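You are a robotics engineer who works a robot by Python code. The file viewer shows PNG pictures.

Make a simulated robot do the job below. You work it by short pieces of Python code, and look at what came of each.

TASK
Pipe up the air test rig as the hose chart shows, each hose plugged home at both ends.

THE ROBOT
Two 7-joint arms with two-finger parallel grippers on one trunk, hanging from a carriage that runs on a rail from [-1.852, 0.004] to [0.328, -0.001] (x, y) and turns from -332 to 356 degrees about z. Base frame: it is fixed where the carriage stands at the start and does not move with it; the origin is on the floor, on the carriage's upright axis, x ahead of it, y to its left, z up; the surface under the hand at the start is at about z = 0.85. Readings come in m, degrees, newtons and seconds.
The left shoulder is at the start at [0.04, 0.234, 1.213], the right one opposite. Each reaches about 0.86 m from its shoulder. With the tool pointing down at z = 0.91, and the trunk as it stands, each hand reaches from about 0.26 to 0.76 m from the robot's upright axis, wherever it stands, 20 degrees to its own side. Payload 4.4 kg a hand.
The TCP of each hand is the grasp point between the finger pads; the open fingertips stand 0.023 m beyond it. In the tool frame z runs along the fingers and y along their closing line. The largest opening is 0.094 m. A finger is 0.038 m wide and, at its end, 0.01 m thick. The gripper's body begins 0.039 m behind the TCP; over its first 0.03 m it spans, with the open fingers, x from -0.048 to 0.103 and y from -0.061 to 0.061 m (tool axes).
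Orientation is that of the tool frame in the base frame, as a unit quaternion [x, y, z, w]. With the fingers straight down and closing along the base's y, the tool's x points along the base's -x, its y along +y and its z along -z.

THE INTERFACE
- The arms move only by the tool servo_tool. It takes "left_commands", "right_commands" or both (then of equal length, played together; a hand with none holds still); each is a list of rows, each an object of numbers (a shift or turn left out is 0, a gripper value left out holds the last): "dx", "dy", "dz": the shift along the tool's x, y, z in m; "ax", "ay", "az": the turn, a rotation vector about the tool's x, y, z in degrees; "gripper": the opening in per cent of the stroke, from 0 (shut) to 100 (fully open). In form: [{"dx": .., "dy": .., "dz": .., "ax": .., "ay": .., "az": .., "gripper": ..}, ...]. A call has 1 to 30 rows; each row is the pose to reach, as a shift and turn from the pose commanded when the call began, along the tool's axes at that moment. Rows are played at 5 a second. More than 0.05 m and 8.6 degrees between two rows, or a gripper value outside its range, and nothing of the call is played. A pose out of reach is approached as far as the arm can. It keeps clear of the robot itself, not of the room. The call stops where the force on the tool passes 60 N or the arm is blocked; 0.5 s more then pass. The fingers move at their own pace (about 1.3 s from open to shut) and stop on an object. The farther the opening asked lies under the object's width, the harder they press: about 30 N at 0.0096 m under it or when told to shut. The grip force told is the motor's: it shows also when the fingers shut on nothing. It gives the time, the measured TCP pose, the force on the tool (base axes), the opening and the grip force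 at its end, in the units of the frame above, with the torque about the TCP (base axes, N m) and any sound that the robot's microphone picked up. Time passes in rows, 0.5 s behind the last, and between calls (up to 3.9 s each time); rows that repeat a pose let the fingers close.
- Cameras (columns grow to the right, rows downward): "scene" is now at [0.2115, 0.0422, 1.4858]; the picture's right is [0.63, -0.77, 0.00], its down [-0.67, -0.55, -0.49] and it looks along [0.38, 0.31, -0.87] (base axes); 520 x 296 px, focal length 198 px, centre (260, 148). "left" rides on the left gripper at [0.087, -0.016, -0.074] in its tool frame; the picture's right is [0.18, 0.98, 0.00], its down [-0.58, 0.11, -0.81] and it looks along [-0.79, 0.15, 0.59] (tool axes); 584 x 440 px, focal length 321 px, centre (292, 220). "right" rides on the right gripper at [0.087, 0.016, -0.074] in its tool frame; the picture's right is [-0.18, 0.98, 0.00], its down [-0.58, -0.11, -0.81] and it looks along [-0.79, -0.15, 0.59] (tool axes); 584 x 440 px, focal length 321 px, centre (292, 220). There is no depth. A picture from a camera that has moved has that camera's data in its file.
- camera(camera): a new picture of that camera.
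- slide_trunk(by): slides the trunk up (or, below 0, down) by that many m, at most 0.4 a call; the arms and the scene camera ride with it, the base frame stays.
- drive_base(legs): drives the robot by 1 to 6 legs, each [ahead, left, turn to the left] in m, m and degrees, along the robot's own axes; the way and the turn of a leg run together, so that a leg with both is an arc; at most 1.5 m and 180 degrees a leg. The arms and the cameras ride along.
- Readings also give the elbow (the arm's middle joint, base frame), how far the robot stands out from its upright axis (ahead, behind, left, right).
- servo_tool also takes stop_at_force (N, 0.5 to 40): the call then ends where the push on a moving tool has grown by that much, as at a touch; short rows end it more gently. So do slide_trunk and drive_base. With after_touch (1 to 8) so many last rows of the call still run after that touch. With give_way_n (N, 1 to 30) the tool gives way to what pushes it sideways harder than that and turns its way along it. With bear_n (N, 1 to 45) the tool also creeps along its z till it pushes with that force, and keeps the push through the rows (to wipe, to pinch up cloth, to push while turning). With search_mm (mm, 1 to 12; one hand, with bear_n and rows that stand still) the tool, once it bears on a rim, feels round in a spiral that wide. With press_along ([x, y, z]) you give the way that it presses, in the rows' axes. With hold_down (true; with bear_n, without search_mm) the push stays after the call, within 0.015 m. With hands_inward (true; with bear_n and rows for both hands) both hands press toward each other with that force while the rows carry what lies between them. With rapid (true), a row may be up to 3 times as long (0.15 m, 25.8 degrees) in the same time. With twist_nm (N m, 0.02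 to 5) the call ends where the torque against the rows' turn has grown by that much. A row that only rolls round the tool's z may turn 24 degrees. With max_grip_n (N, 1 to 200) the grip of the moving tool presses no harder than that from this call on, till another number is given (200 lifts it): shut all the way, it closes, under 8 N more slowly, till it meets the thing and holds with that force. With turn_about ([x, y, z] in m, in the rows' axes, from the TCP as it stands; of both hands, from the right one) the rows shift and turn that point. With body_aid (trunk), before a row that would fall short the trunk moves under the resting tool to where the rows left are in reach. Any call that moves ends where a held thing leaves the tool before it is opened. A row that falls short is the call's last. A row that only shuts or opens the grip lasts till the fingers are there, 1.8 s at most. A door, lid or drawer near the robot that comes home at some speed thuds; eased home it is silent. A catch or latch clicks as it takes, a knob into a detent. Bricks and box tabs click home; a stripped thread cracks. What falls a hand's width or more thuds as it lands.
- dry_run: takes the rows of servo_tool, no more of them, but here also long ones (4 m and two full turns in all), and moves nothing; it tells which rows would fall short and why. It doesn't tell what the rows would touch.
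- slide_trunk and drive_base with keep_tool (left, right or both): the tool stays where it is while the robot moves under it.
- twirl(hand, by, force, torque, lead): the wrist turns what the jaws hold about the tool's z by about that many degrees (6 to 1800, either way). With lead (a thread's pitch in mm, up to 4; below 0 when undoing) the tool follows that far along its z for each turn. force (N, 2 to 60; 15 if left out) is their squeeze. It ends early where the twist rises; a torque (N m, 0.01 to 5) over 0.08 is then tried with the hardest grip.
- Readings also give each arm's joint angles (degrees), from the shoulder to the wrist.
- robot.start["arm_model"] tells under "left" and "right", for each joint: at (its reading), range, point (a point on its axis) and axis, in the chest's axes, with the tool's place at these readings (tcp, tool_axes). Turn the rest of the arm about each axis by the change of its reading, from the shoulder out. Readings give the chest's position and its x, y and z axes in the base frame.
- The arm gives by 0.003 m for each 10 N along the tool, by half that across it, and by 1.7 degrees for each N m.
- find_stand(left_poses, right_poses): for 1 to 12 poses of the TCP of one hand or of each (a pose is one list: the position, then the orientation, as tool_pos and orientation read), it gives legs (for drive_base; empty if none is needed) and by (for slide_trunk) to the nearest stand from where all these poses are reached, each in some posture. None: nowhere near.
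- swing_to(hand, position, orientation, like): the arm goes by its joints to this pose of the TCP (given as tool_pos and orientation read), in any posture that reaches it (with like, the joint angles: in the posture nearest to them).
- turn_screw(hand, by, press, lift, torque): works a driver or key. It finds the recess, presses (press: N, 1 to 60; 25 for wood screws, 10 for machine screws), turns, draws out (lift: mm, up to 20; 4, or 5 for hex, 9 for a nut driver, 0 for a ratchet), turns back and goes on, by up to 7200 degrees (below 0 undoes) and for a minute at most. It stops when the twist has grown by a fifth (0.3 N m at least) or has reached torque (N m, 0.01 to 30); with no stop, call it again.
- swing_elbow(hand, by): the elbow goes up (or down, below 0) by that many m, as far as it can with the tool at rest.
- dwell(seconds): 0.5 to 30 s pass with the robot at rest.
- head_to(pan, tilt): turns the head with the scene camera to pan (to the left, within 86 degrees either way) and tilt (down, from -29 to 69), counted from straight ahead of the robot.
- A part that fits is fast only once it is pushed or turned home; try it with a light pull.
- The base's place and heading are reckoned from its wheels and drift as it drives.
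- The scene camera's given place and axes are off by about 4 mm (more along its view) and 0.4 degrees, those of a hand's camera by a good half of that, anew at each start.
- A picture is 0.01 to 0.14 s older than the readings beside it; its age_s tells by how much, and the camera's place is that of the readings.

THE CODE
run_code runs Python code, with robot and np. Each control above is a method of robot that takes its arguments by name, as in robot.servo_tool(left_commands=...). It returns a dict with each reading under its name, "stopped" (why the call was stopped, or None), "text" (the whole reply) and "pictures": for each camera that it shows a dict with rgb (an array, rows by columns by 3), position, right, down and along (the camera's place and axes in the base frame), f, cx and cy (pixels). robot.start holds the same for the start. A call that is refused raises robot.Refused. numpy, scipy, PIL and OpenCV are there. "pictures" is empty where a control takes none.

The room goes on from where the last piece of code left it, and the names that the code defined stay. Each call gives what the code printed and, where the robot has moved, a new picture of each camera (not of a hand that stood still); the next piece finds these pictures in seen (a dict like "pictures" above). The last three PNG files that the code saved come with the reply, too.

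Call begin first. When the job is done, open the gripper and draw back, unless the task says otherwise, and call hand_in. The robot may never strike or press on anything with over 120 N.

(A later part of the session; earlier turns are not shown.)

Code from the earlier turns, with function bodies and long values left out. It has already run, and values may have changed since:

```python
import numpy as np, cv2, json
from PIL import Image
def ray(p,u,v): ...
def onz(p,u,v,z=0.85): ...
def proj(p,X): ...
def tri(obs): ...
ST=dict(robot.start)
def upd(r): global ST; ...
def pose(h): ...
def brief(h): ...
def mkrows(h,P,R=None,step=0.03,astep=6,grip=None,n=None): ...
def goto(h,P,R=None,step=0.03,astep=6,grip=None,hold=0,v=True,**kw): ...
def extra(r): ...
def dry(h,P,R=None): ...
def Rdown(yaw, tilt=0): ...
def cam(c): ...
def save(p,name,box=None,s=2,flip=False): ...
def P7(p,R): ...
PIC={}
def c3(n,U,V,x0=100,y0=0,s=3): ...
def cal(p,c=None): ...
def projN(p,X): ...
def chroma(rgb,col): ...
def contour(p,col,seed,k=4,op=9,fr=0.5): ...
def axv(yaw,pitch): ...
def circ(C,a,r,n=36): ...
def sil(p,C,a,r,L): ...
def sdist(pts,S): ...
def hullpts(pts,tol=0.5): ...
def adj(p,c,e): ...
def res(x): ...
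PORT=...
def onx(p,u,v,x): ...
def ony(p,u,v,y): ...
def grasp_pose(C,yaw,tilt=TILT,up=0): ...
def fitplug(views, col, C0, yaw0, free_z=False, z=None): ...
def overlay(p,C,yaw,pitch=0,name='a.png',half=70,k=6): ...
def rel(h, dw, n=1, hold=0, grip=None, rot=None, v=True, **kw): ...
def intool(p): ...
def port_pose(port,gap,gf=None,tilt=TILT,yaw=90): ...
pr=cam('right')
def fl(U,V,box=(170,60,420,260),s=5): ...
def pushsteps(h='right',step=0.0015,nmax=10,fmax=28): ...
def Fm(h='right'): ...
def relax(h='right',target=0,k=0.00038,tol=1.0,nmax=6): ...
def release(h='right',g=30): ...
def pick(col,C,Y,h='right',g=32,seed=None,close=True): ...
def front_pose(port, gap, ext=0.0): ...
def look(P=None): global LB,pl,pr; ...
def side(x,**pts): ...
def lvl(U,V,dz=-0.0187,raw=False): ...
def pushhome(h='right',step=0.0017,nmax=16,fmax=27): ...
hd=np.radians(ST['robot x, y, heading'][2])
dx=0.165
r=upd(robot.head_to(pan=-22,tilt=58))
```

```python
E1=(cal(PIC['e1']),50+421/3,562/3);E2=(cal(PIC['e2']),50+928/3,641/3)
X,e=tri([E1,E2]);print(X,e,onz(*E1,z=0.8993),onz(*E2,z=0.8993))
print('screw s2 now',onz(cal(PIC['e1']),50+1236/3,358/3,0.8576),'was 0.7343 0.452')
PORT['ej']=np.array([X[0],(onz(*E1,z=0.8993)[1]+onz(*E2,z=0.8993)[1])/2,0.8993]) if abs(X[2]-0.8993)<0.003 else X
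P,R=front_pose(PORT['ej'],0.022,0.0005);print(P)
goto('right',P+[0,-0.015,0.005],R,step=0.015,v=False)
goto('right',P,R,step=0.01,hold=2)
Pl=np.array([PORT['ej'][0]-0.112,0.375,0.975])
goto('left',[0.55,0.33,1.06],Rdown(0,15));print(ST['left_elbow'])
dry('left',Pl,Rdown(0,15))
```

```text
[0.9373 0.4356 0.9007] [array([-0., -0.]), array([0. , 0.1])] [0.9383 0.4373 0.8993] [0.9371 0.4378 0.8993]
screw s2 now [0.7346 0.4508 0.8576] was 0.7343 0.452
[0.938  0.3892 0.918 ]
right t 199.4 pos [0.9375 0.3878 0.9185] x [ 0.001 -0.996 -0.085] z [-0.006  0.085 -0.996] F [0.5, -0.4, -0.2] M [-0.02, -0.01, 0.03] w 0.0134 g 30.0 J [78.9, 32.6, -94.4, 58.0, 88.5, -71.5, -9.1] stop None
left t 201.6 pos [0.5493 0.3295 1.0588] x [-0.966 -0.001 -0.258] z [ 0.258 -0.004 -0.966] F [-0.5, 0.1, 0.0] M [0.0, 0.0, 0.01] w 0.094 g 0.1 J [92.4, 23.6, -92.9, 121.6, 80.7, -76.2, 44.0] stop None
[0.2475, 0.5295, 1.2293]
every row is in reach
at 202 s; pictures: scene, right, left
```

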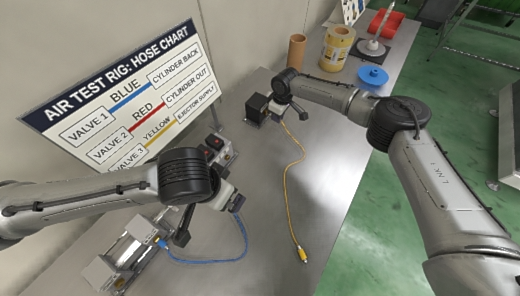

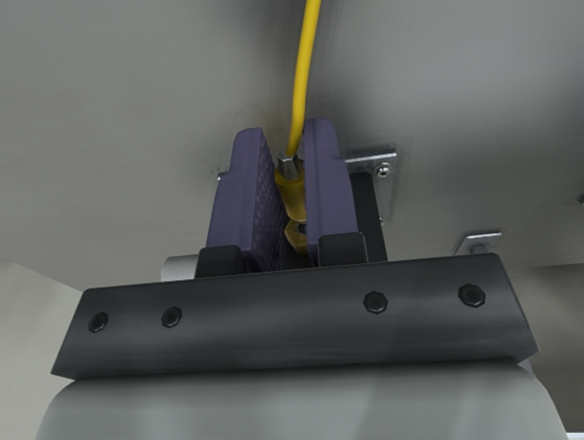

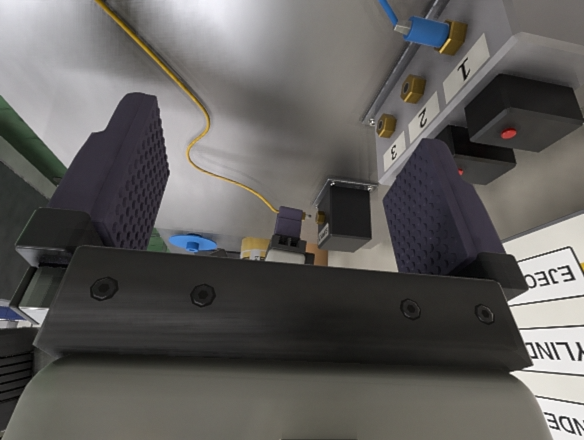

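```python
s2=seen['scene']
print('TL',tri([(s2,57/3,358/3),(PIC['s1'],202,56)]),'BL',tri([(s2,363/3,560/3),(PIC['s1'],228,135)]))
goto('left',[0.68,0.33,1.03],Rdown(0,15));print(ST['left_elbow'])
goto('left',Pl+[0,-0.005,0],Rdown(0,15),hold=2);print(ST['left_elbow'])
look(PORT['ej'])
```

```text
TL (array([0.4223, 0.6347, 1.2337]), [array([-0.4, -0.3]), array([0.1, 0.2])]) BL (array([0.4217, 0.5716, 1.0053]), [array([0.4, 0.3]), array([-0.1, -0.4])])
left t 203.1 pos [0.6809 0.3319 1.0301] x [-0.966 -0.006 -0.258] z [ 0.258 -0.001 -0.966] F [-0.6, -0.3, -0.2] M [0.02, -0.02, -0.01] w 0.094 g 0.1 J [88.5, 6.6, -93.2, 94.7, 79.7, -74.2, 34.6] stop None
[0.3477, 0.4789, 1.2056]
left t 205.1 pos [0.825  0.3669 0.9765] x [-0.965  0.003 -0.262] z [ 0.262  0.008 -0.965] F [-0.3, -0.4, -0.5] M [-0.02, 0.0, -0.02] w 0.094 g 0.0 J [82.0, -17.3, -92.6, 43.4, 82.9, -69.3, 6.1] stop None
[0.4581, 0.3711, 1.1683]
at 205 s; pictures: scene, left, a.png
```

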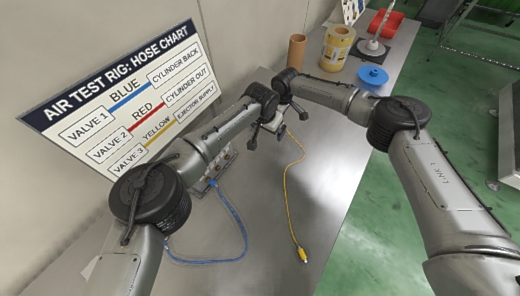

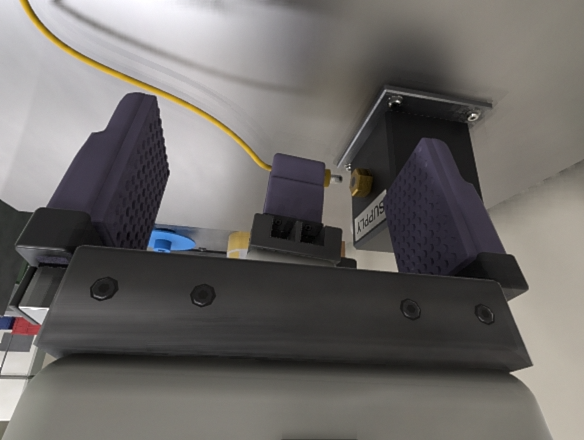

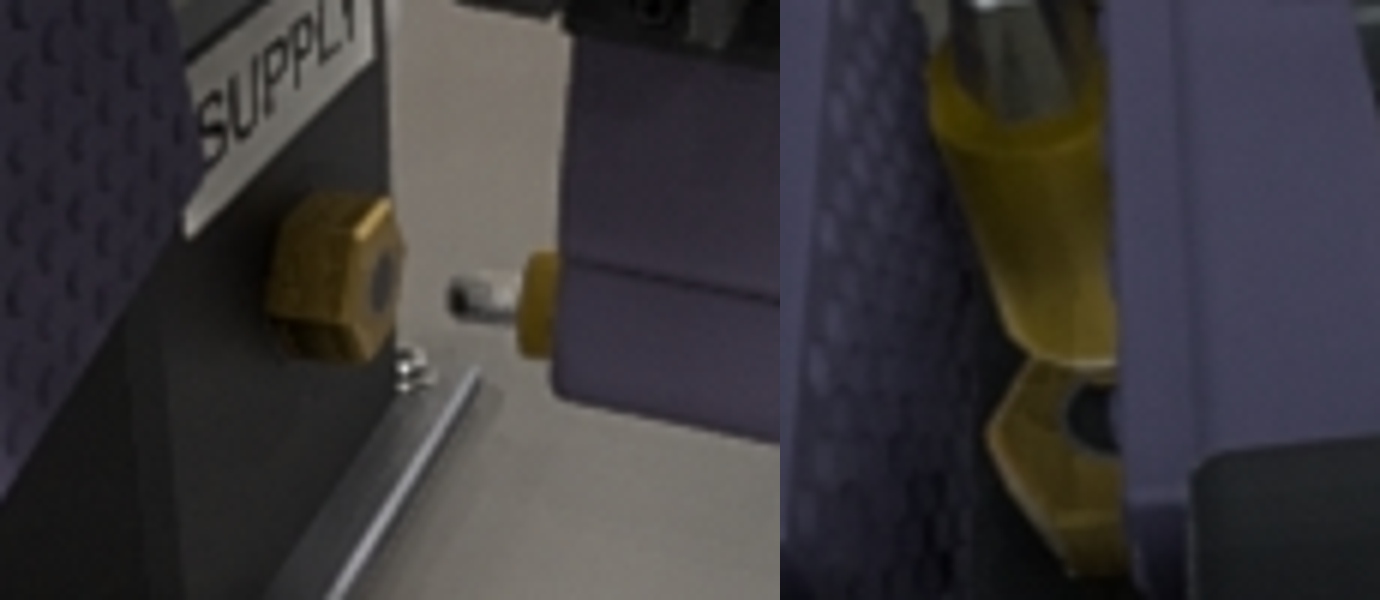

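```python
side(PORT['ej'][0],port=(383,281),tip=(450,296),front=(525,304))
print('lat',lvl(983,435,-0.0185))
print('ej top',ony(cal(PIC['e1']),50+275/3,757/3,0.4495),'label top',ony(cal(PIC['e1']),50+301/3,743/3,0.4495))
```

```text
port [0.9373 0.434  0.9028]
tip [0.9373 0.4248 0.9018]
front [0.9373 0.4146 0.9021]
lat [ 0.0138  0.0514 -0.0185]
ej top [0.9744 0.4495 0.9425] label top [0.9684 0.4495 0.9395]
at 205 s; pictures: none, as the robot has not moved
```

```python
rel('right',[0.0012,0.006,0.0003],n=2,hold=2,v=False)
look(PORT['ej']);Image.open('a.png').save('b.png')
rel('right',[0,0.016,0],n=16,stop_at_force=7)
look(PORT['ej'])
```

```text
right t 209.4 pos [0.9384 0.4048 0.9171] x [ 0.003 -0.997 -0.082] z [-0.006  0.082 -0.997] F [-0.2, -3.4, -1.1] M [-0.06, 0.01, 0.03] w 0.0134 g 29.7 J [79.3, 29.4, -93.6, 52.8, 89.0, -72.8, -11.3] stop stopped in row 15 (right hand): the force on the tool changed by as much as was asked; the commanded pose now lies on the row's line, as far along as the tool got
    right joints allow a turn about the tool's z of: [180.0, -160.0] / stopped in row 15 (right hand): the force on the tool changed by as much as was asked; the commanded pose now lies on the row's line, as far along as the tool got
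at 209 s; pictures: scene, right, b.png, a.png
```

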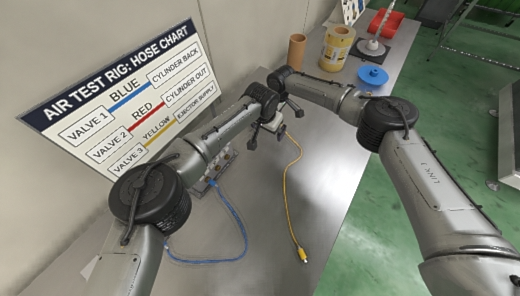

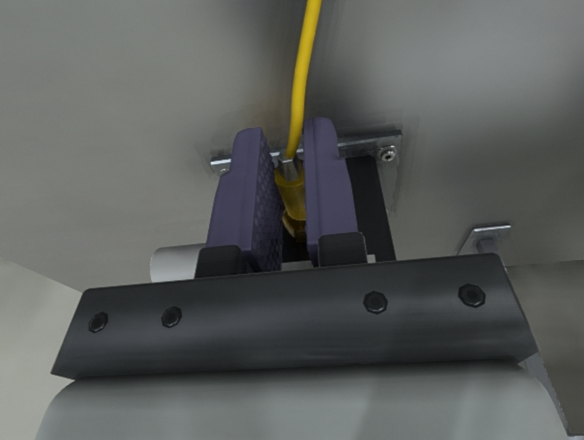

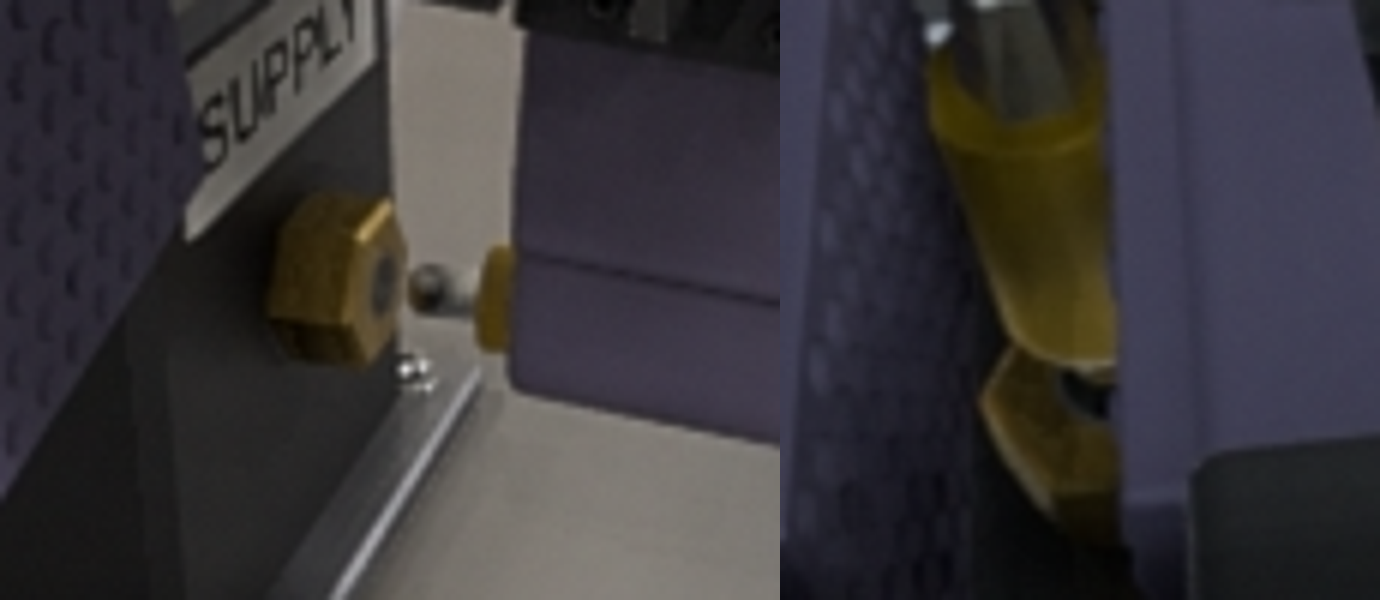

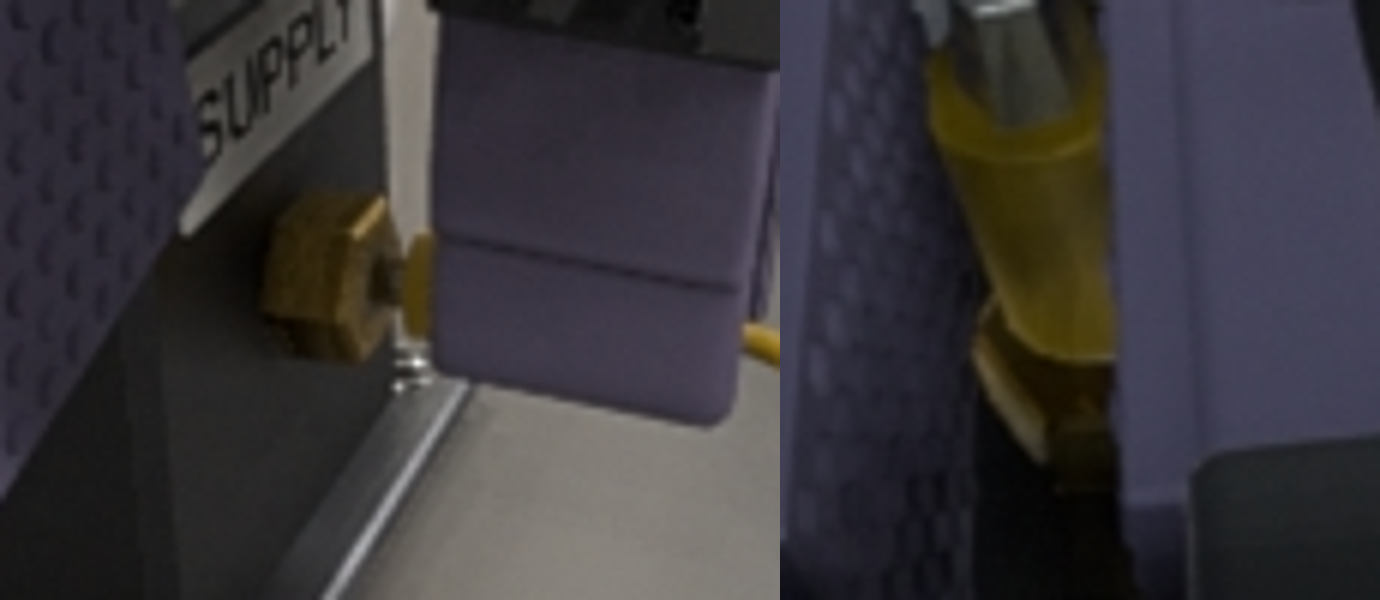

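```python
ok=pushhome(nmax=20);look(PORT['ej']);Image.open('a.png').save('b.png')
if ok:
    relax(target=0);print('pull');relax(target=4.5);look(PORT['ej']);print('back');relax(target=0)
```

```text
0 [0.9384, 0.4048, 0.9171] [-0.32 -6.31  2.22] [-0.04, 0.0, -0.01] []
1 [0.9384, 0.4051, 0.9172] [-1.02 -8.89  0.86] [-0.09, 0.01, 0.05] []
2 [0.9402, 0.4056, 0.9185] [ -2.07 -11.79   2.32] [-0.11, 0.04, 0.08] []
3 [0.9401, 0.4061, 0.9185] [ -2.48 -14.19   4.7 ] [-0.1, 0.02, 0.08] []
4 [0.9391, 0.4097, 0.9176] [ -1.42 -11.96   2.8 ] [-0.14, 0.02, 0.01] ['heard: snap']
5 [0.9389, 0.411, 0.9193] [ -0.92 -12.29   2.  ] [-0.18, 0.02, 0.04] []
6 [0.9389, 0.4111, 0.9193] [ -1.41 -15.24   3.26] [-0.07, 0.08, -0.01] []
7 [0.9389, 0.4112, 0.9193] [ -2.38 -18.49   3.87] [-0.17, 0.05, 0.02] []
8 [0.9391, 0.4115, 0.9168] [ -3.09 -20.65   3.98] [-0.21, 0.06, 0.07] []
   [-0.0006 -0.006   0.0002] [0.9389, 0.4114, 0.9165] [ 1.38 -9.05  0.74] []
   [ 0.0003 -0.0034  0.    ] [0.9388, 0.4114, 0.9164] [ 4.45  0.49 -4.27] []
pull
   [ 0.0009 -0.0015 -0.0002] [0.9389, 0.4113, 0.9164] [ 3.56  3.62 -4.83] []
back
   [ 0.0007  0.0014 -0.0002] [0.939, 0.4113, 0.9163] [ 0.77  0.67 -2.77] []
at 221 s; pictures: scene, right, b.png, a.png
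```

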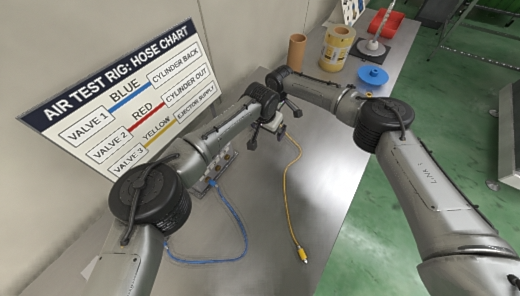

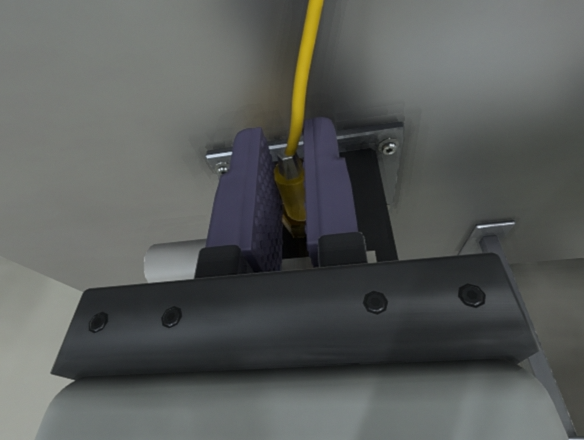

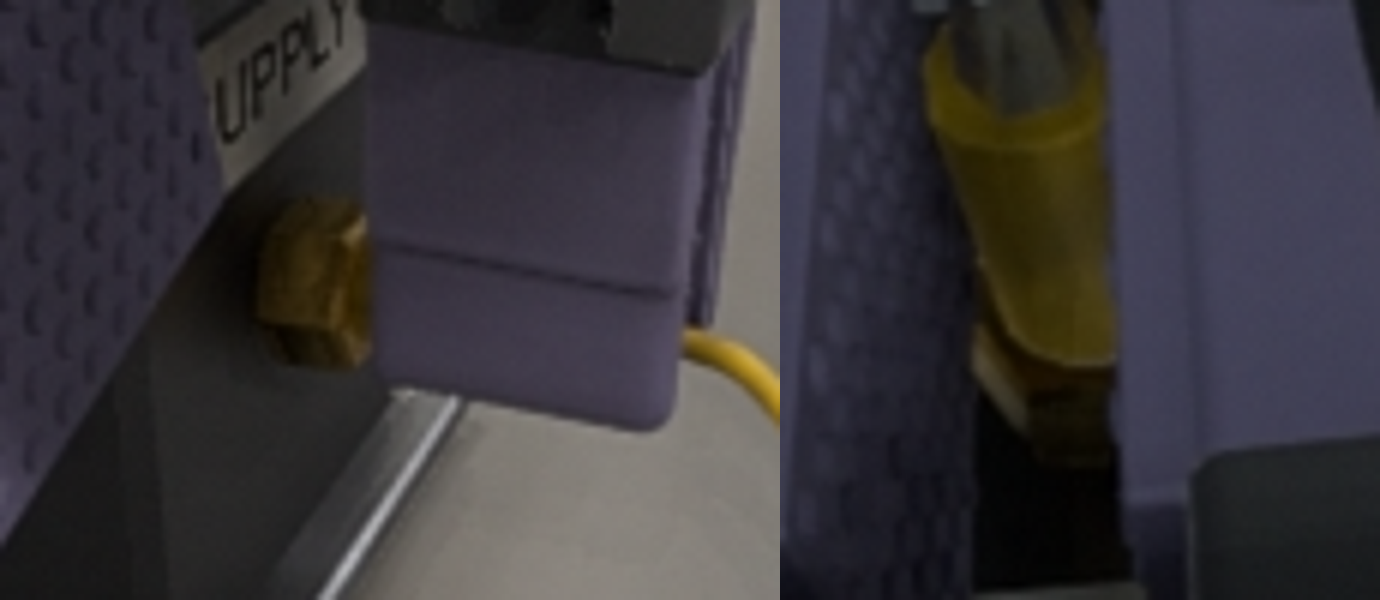

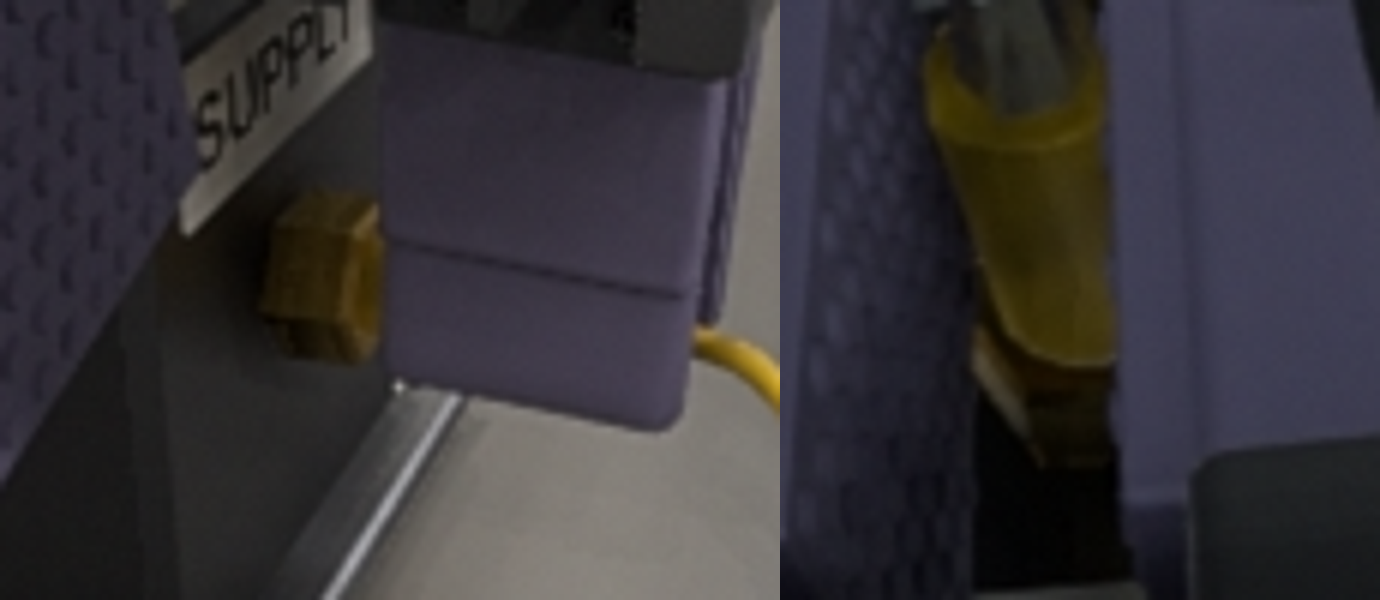

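```python
release()
pl=cam('left');save(pl,'b.png',box=(170,60,420,260),s=4,flip=True)
s3=cam('scene');print(onz(s3,302,255,0.8575),onz(s3,298.5,246,0.8575),onz(s3,305.5,263,0.8575))
goto('left',[0.70,0.33,1.05],Rdown(0,15),v=False)
goto('left',[0.42,0.37,1.08],Rdown(0,10));print(ST['left_elbow'])
goto('right',[0.80,0.25,1.03],Rdown(130,5))
hd=np.radians(ST['robot x, y, heading'][2]);dx=0.149-ST['robot x, y, heading'][0]
r=upd(robot.drive_base(legs=[[float(dx*np.cos(hd)),float(-dx*np.sin(hd)),0]]));print(ST['robot x, y, heading'],r['stopped']);brief('right');brief('left')
r=upd(robot.head_to(pan=-10,tilt=62))
save(cam('scene'),'a.png',s=3)
```

```text
right t 223.6 pos [0.9402 0.369  0.9712] x [ 0.002 -0.996 -0.088] z [ 0.003  0.088 -0.996] F [0.2, -0.5, -0.3] M [-0.01, 0.03, -0.02] w 0.0287 g 0.0 J [82.9, 38.1, -91.6, 66.9, 87.7, -77.3, -5.8] stop None
    right joints allow a turn about the tool's z of: [170.0, -160.0]
[0.5618 0.0915 0.8575] [0.5768 0.1104 0.8575] [0.5495 0.0744 0.8575]
left t 227.6 pos [0.421  0.3671 1.0798] x [-0.985  0.003 -0.175] z [ 0.175  0.006 -0.984] F [-0.1, -0.1, 0.6] M [0.01, 0.03, 0.01] w 0.094 g 0.0 J [94.3, 43.9, -90.2, 136.7, 87.8, -81.8, 37.8] stop None
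[0.114, 0.5395, 1.2403]
right t 229.5 pos [0.7982 0.2496 1.0291] x [ 0.64  -0.763 -0.087] z [-0.055  0.067 -0.996] F [0.1, 0.1, -0.4] M [0.0, -0.01, 0.03] w 0.0287 g 0.1 J [88.0, 55.8, -92.6, 113.3, 88.6, -81.7, -17.2] stop None
[0.1467, 0.0012, 55.1] None
right t 231.4 pos [0.633  0.2495 1.0295] x [ 0.639 -0.764 -0.088] z [-0.057  0.066 -0.996] F [0.3, -0.5, -1.2] M [-0.01, 0.05, 0.01] w 0.0287 g 0.0 J [88.0, 55.7, -92.6, 113.1, 88.8, -81.8, -17.2] stop None
left t 231.4 pos [0.2555 0.3669 1.0797] x [-0.985  0.003 -0.173] z [ 0.173  0.006 -0.985] F [-0.1, 0.8, 0.1] M [-0.01, 0.01, 0.0] w 0.094 g 0.1 J [94.0, 43.8, -90.5, 136.6, 87.3, -81.7, 37.9] stop None
at 233 s; pictures: scene, right, left, b.png, a.png
```

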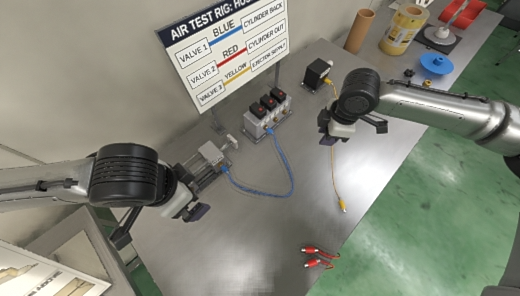

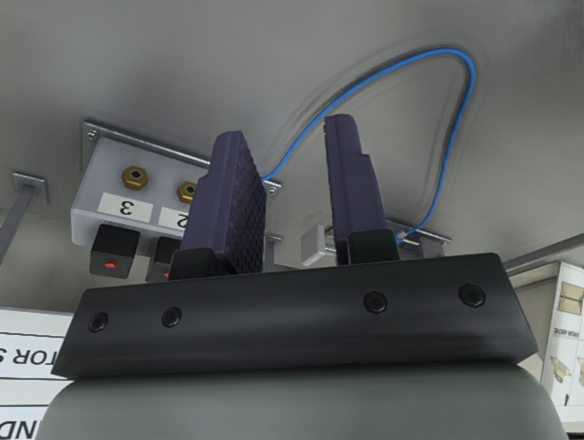

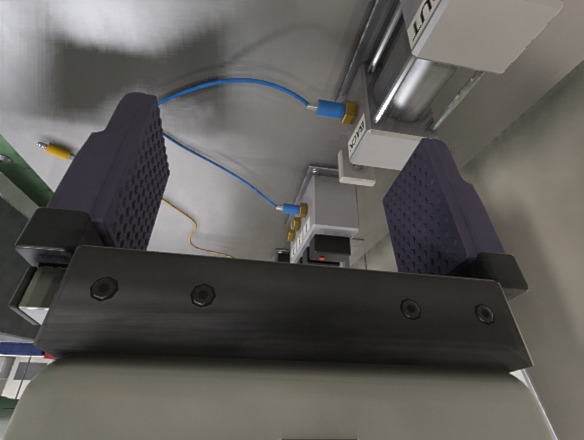

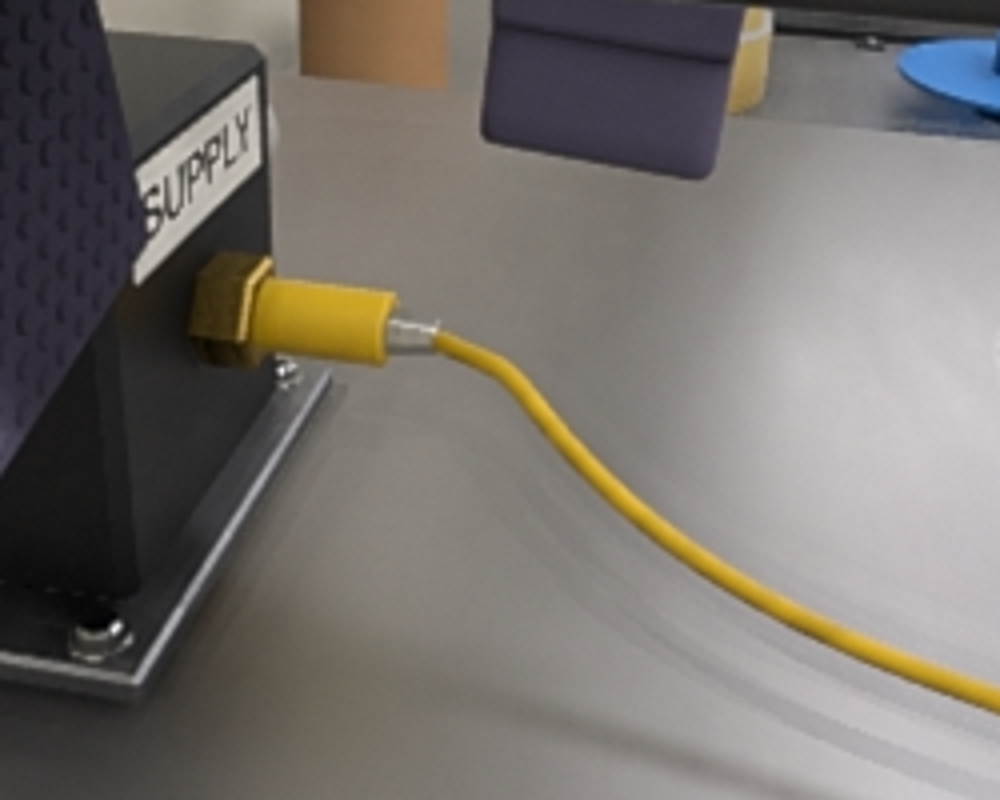

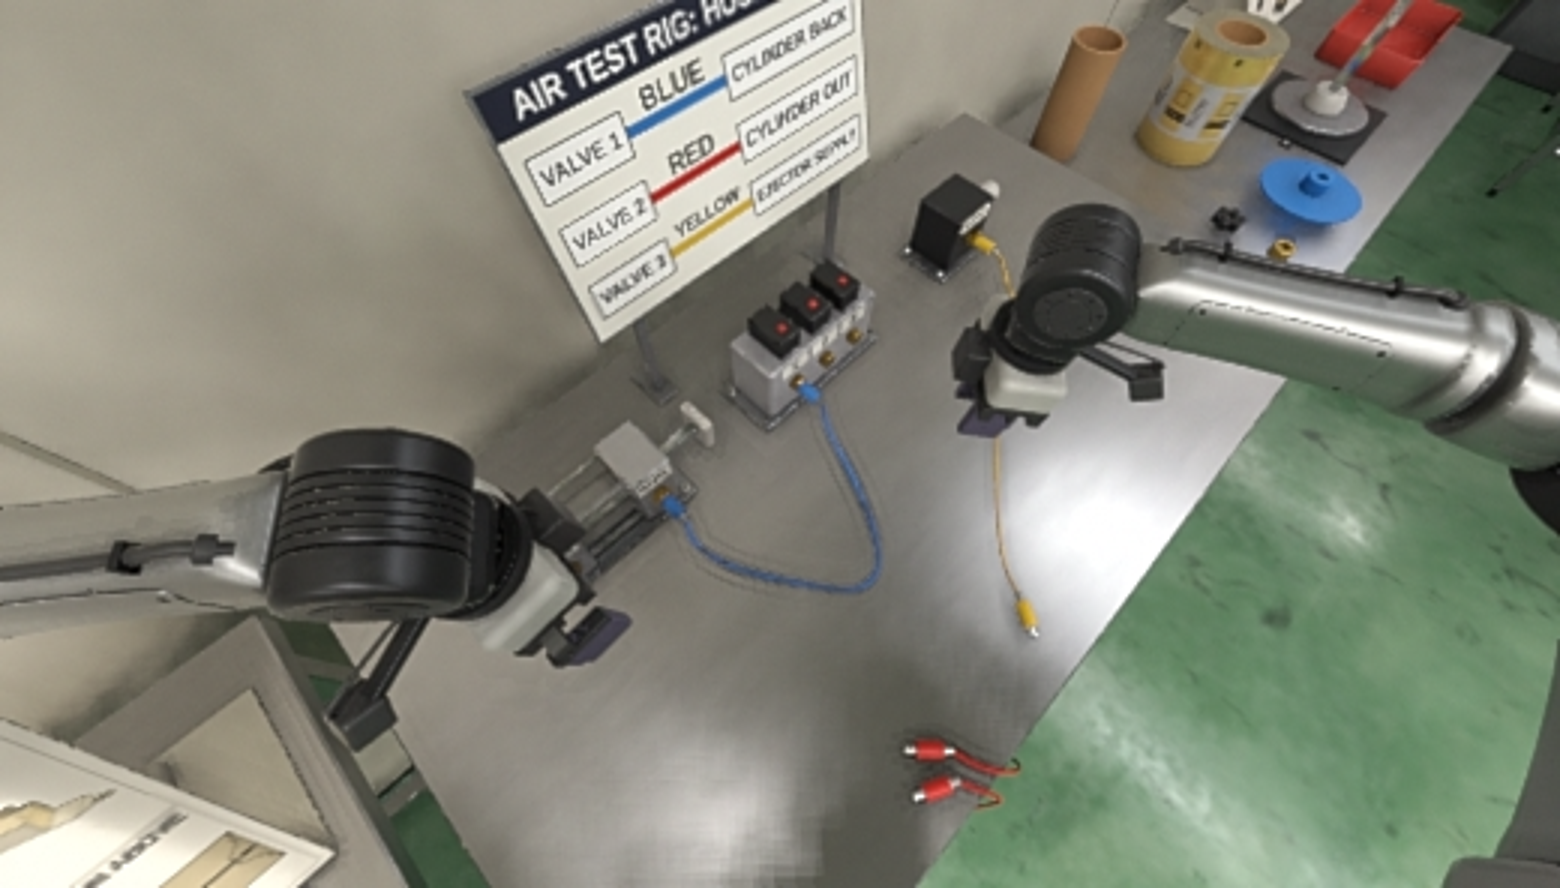

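```python
s4=cam('scene');CY2=onz(s4,1026/3,614/3,0.8575);d=onz(s4,1036/3,637/3,0.8575)-onz(s4,1019/3,598/3,0.8575);YY2=np.degrees(np.arctan2(d[1],d[0]))%360;print(CY2,YY2)
P,R=grasp_pose(CY2,YY2,up=0.06);dry('right',P,R);goto('right',P,R,hold=2,grip=32)
p=cam('right');save(p,'a.png',box=(150,0,450,250),s=3)
```

```text
[0.5627 0.0914 0.8575] 239.33905616956343
every row is in reach
right t 236.9 pos [0.5712 0.1058 0.9341] x [ 0.508  0.858 -0.082] z [-0.04  -0.071 -0.997] F [-0.5, -0.3, -0.5] M [-0.01, -0.04, 0.0] w 0.0297 g 0.0 J [77.3, 68.0, -102.4, 134.4, 73.6, -78.6, -115.6] stop None
at 237 s; pictures: scene, right, a.png
```

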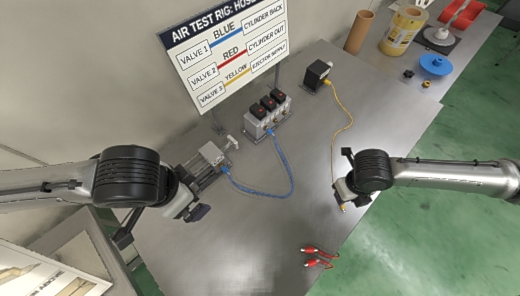

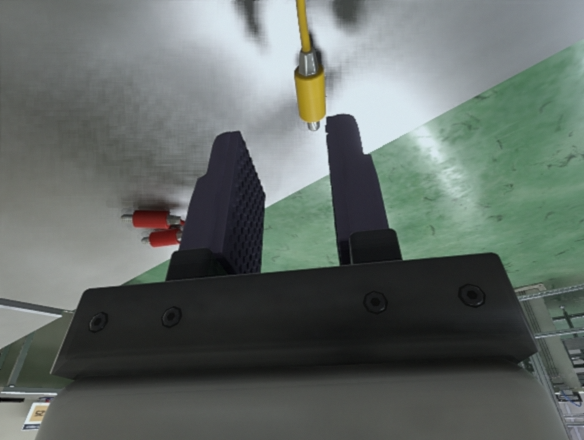

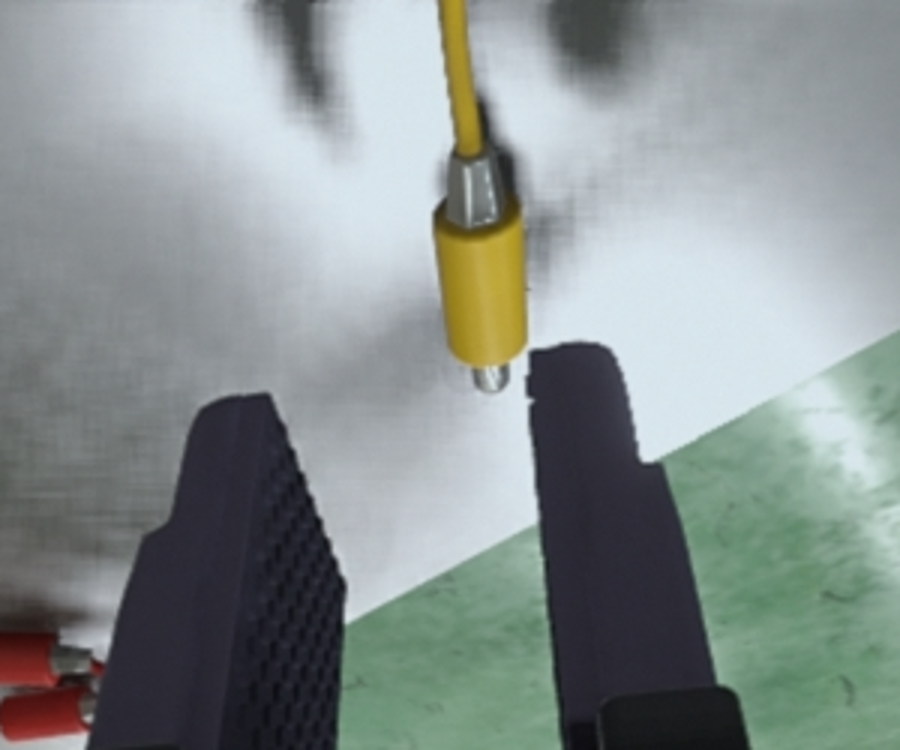

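```python
CY2,YY2=pick('yellow',CY2,YY2,seed=(310,97))
```

```text
fit [0.5702 0.0879 0.8572] 235.73865613980442 8.324929962967772
fit [0.57   0.087  0.8573] 236.10115039686167 4.283799358516738
right t 239.5 pos [0.5771 0.101  0.879 ] x [ 0.556  0.827 -0.084] z [-0.043 -0.073 -0.996] F [0.8, 0.8, 0.5] M [-0.02, 0.0, -0.01] w 0.0297 g 0.0 J [70.9, 66.6, -104.7, 129.1, 67.2, -72.8, -114.1] stop None
right t 241.7 pos [0.5773 0.1009 0.8739] x [ 0.556  0.827 -0.085] z [-0.045 -0.072 -0.996] F [0.0, 0.6, 0.9] M [0.02, 0.02, 0.03] w 0.0298 g 0.1 J [70.3, 66.4, -104.8, 128.7, 66.6, -72.4, -114.0] stop stopped in row 8 (right hand): the force on the tool changed by as much as was asked; the commanded pose now lies on the row's line, as far along as the tool got
right t 244.6 pos [0.5764 0.1016 0.9144] x [ 0.556  0.827 -0.085] z [-0.045 -0.072 -0.996] F [0.2, 0.4, -0.2] M [-0.01, -0.02, -0.04] w 0.0137 g 30.0 J [74.0, 68.5, -102.1, 132.4, 71.4, -76.7, -114.3] stop None
    right joints allow a turn about the tool's z of: [290.0, -60.0]
at 245 s; pictures: scene, right, b.png, a.png
```

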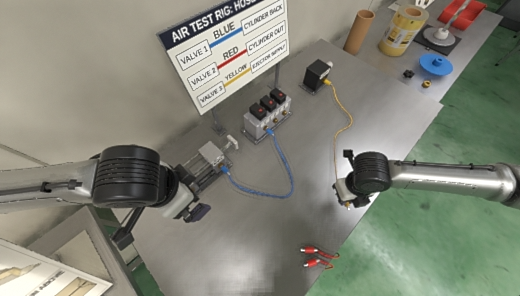

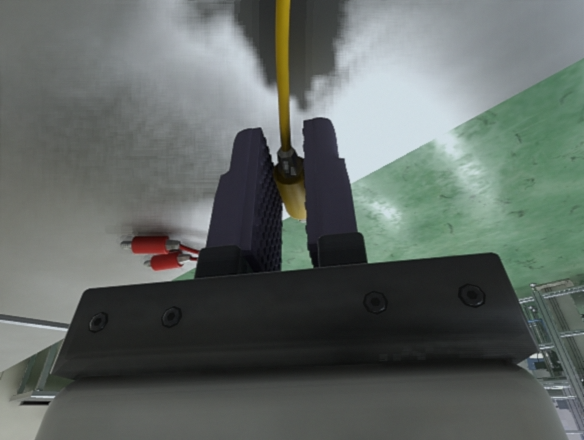

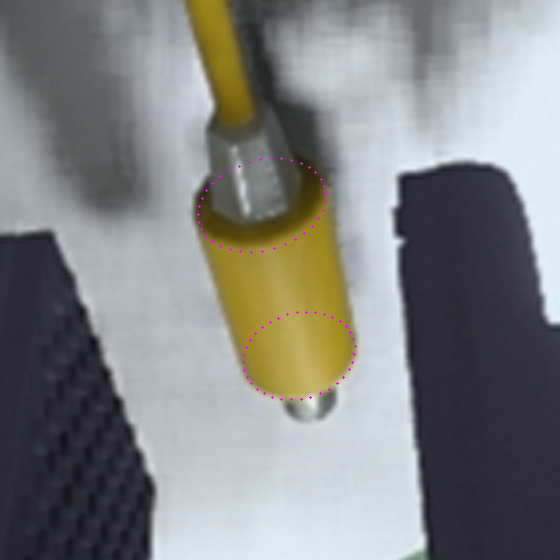

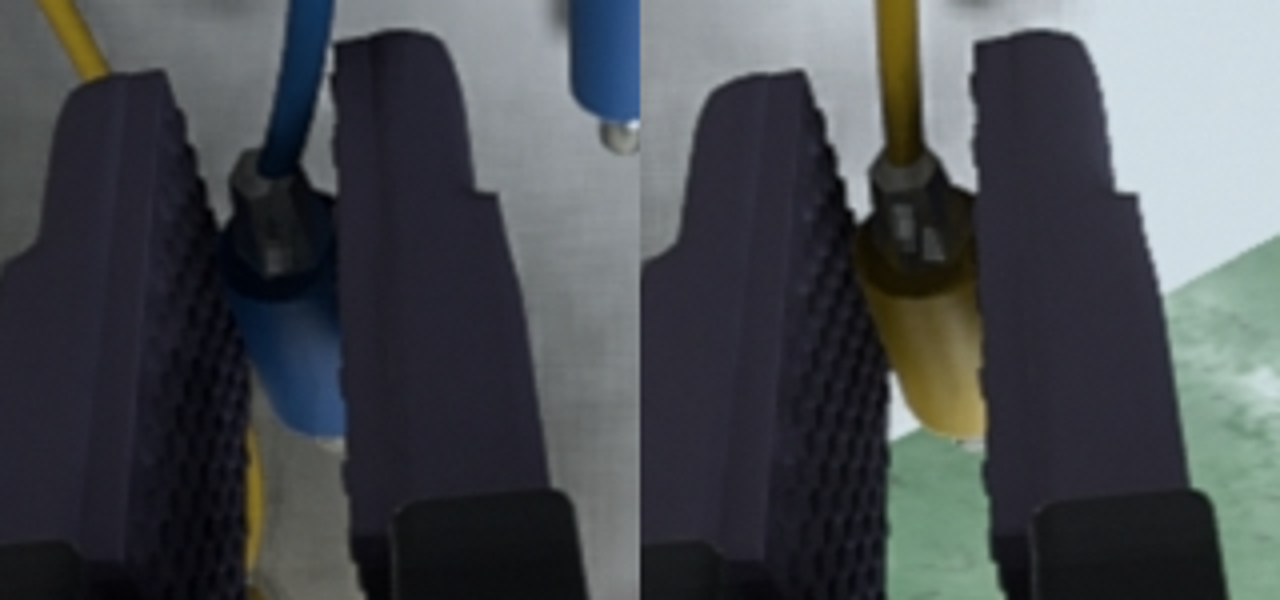

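```python
goto('right',[0.60,0.22,0.94],Rdown(165,5),step=0.015)
goto('right',[0.66,0.335,0.94],Rdown(95,5),step=0.015)
P,R=front_pose(PORT['v3'],0.022,-0.0003);print(P)
goto('right',P,R,step=0.012,hold=2)
goto('left',[0.48,0.35,1.02],Rdown(0,15));print(ST['left_elbow'])
goto('left',[0.575,0.363,0.98],Rdown(3,15),hold=2);print(ST['left_elbow'])
look(PORT['v3'])
```

```text
right t 247.4 pos [0.6012 0.22   0.9396] x [ 0.961 -0.261 -0.088] z [-0.087  0.016 -0.996] F [0.2, -0.5, -0.1] M [-0.01, -0.01, 0.01] w 0.0137 g 29.9 J [75.2, 56.1, -92.7, 116.4, 79.9, -77.3, -48.6] stop None
right t 250.1 pos [0.6586 0.3352 0.9404] x [ 0.09  -0.992 -0.09 ] z [-0.007  0.09  -0.996] F [-0.2, 0.5, -0.5] M [-0.01, 0.03, -0.03] w 0.0137 g 29.9 J [75.0, 42.9, -87.9, 92.5, 77.7, -77.2, 10.4] stop None
[0.6882 0.3906 0.9181]
right t 251.7 pos [0.6888 0.3901 0.9183] x [ 0.001 -0.996 -0.092] z [ 0.001  0.092 -0.996] F [-0.1, -0.9, -0.1] M [0.03, -0.03, -0.02] w 0.0137 g 29.9 J [73.9, 34.1, -86.6, 74.5, 78.0, -75.7, 6.2] stop None
left t 253.8 pos [0.482  0.3513 1.0195] x [-0.967 -0.002 -0.256] z [ 0.256  0.002 -0.967] F [0.0, 0.2, -0.9] M [-0.01, 0.0, 0.0] w 0.094 g 0.0 J [86.0, 12.2, -93.3, 99.7, 77.3, -74.1, 33.7] stop None
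[0.1499, 0.4983, 1.1982]
left t 255.2 pos [0.5737 0.3619 0.9815] x [-0.965 -0.047 -0.26 ] z [ 0.26   0.008 -0.966] F [-0.7, 1.3, -0.2] M [-0.04, 0.01, 0.0] w 0.094 g 0.0 J [81.7, -0.9, -93.4, 75.1, 76.7, -70.9, 25.3] stop None
[0.217, 0.4486, 1.1711]
at 255 s; pictures: scene, right, left, a.png
```

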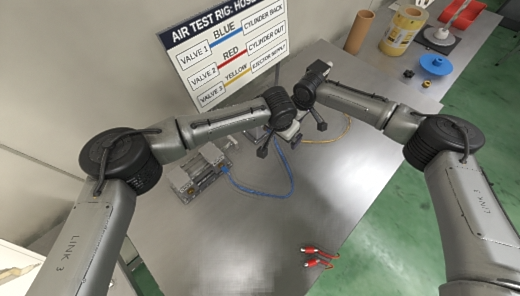

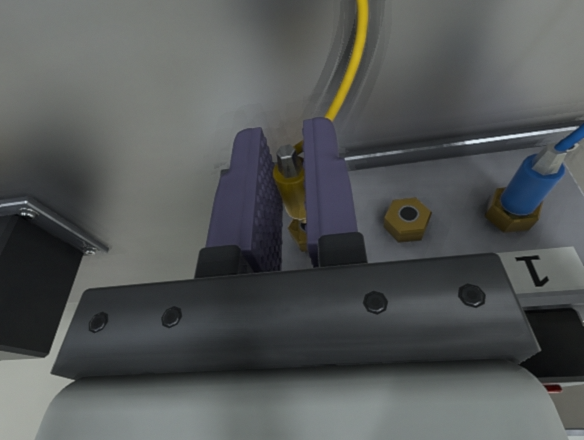

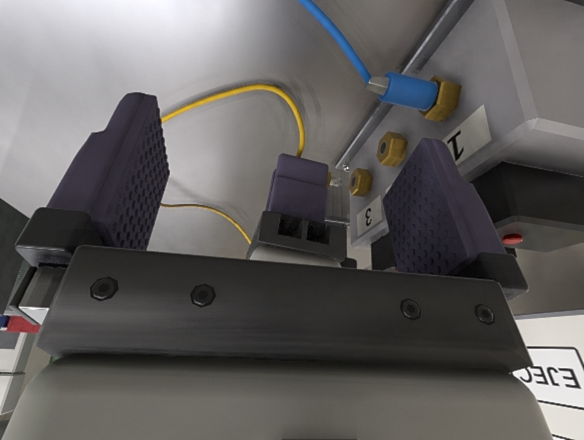

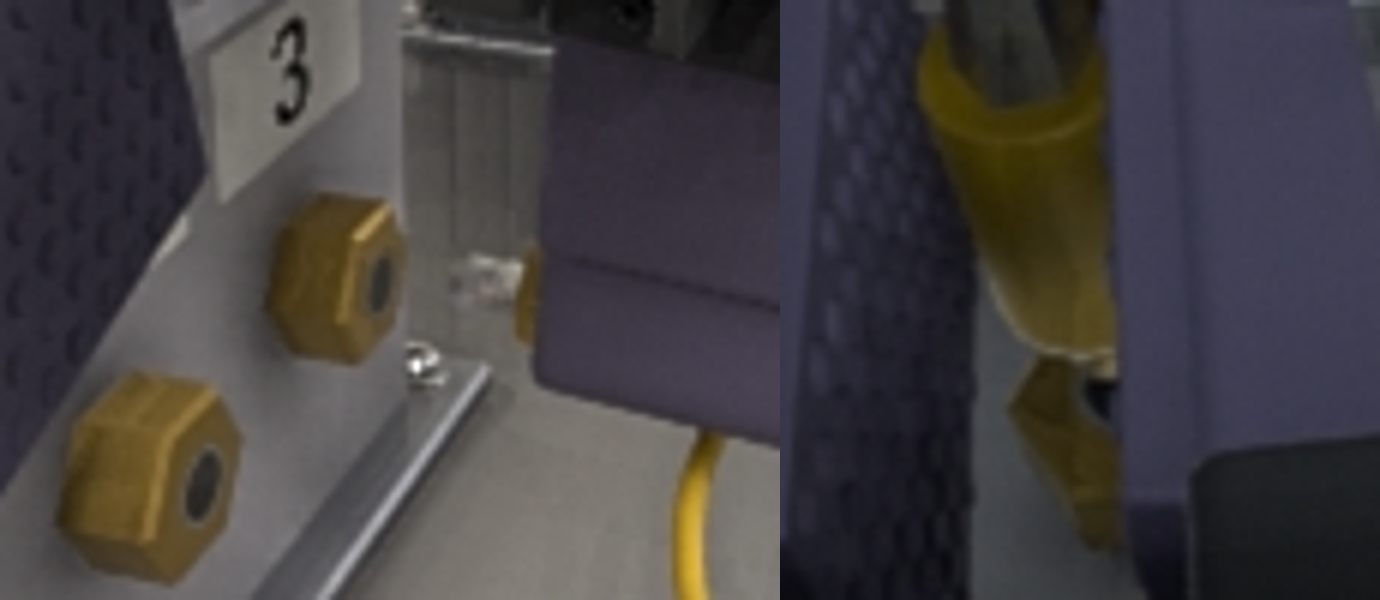

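```python
side(PORT['v3'][0],port=(380,281),tip=(450,279),front=(524,293))
print('lat',lvl(1006,410,-0.0188),'port2',lvl(408.5,213.5,-0.0188,raw=True))
save(pr,'a.png',box=(240,120,440,270),s=6)
```

```text
port [0.6875 0.4351 0.9028]
tip [0.6875 0.425  0.9049]
front [0.6875 0.4145 0.9046]
lat [ 0.0111  0.048  -0.0188] port2 [-0.0498  0.0465 -0.0188]
at 255 s; pictures: a.png
```

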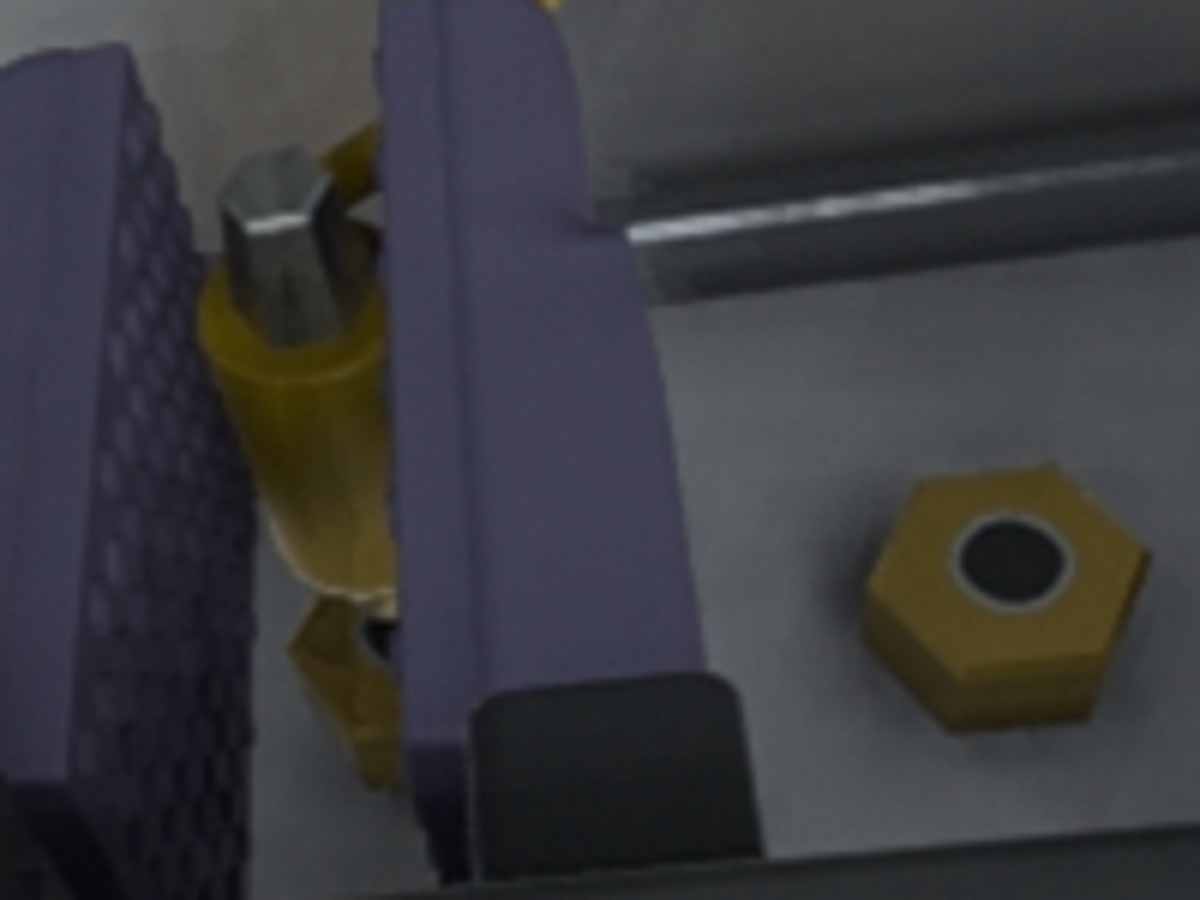

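```python
rel('right',[-0.0014,0.006,-0.0009],n=2,hold=2,v=False)
look(PORT['v3']);Image.open('a.png').save('b.png')
rel('right',[0,0.017,0],n=17,stop_at_force=7)
look(PORT['v3'])
```

```text
right t 259.4 pos [0.6892 0.4065 0.9183] x [ 0.004 -0.997 -0.082] z [-0.     0.082 -0.997] F [0.3, -2.4, 1.1] M [-0.03, 0.02, 0.0] w 0.0137 g 30.0 J [74.8, 31.0, -87.6, 69.9, 79.1, -75.8, 4.7] stop stopped in row 14 (right hand): the force on the tool changed by as much as was asked; the commanded pose now lies on the row's line, as far along as the tool got
    right joints allow a turn about the tool's z of: [170.0, -170.0] / stopped in row 14 (right hand): the force on the tool changed by as much as was asked; the commanded pose now lies on the row's line, as far along as the tool got
at 259 s; pictures: scene, right, b.png, a.png
```

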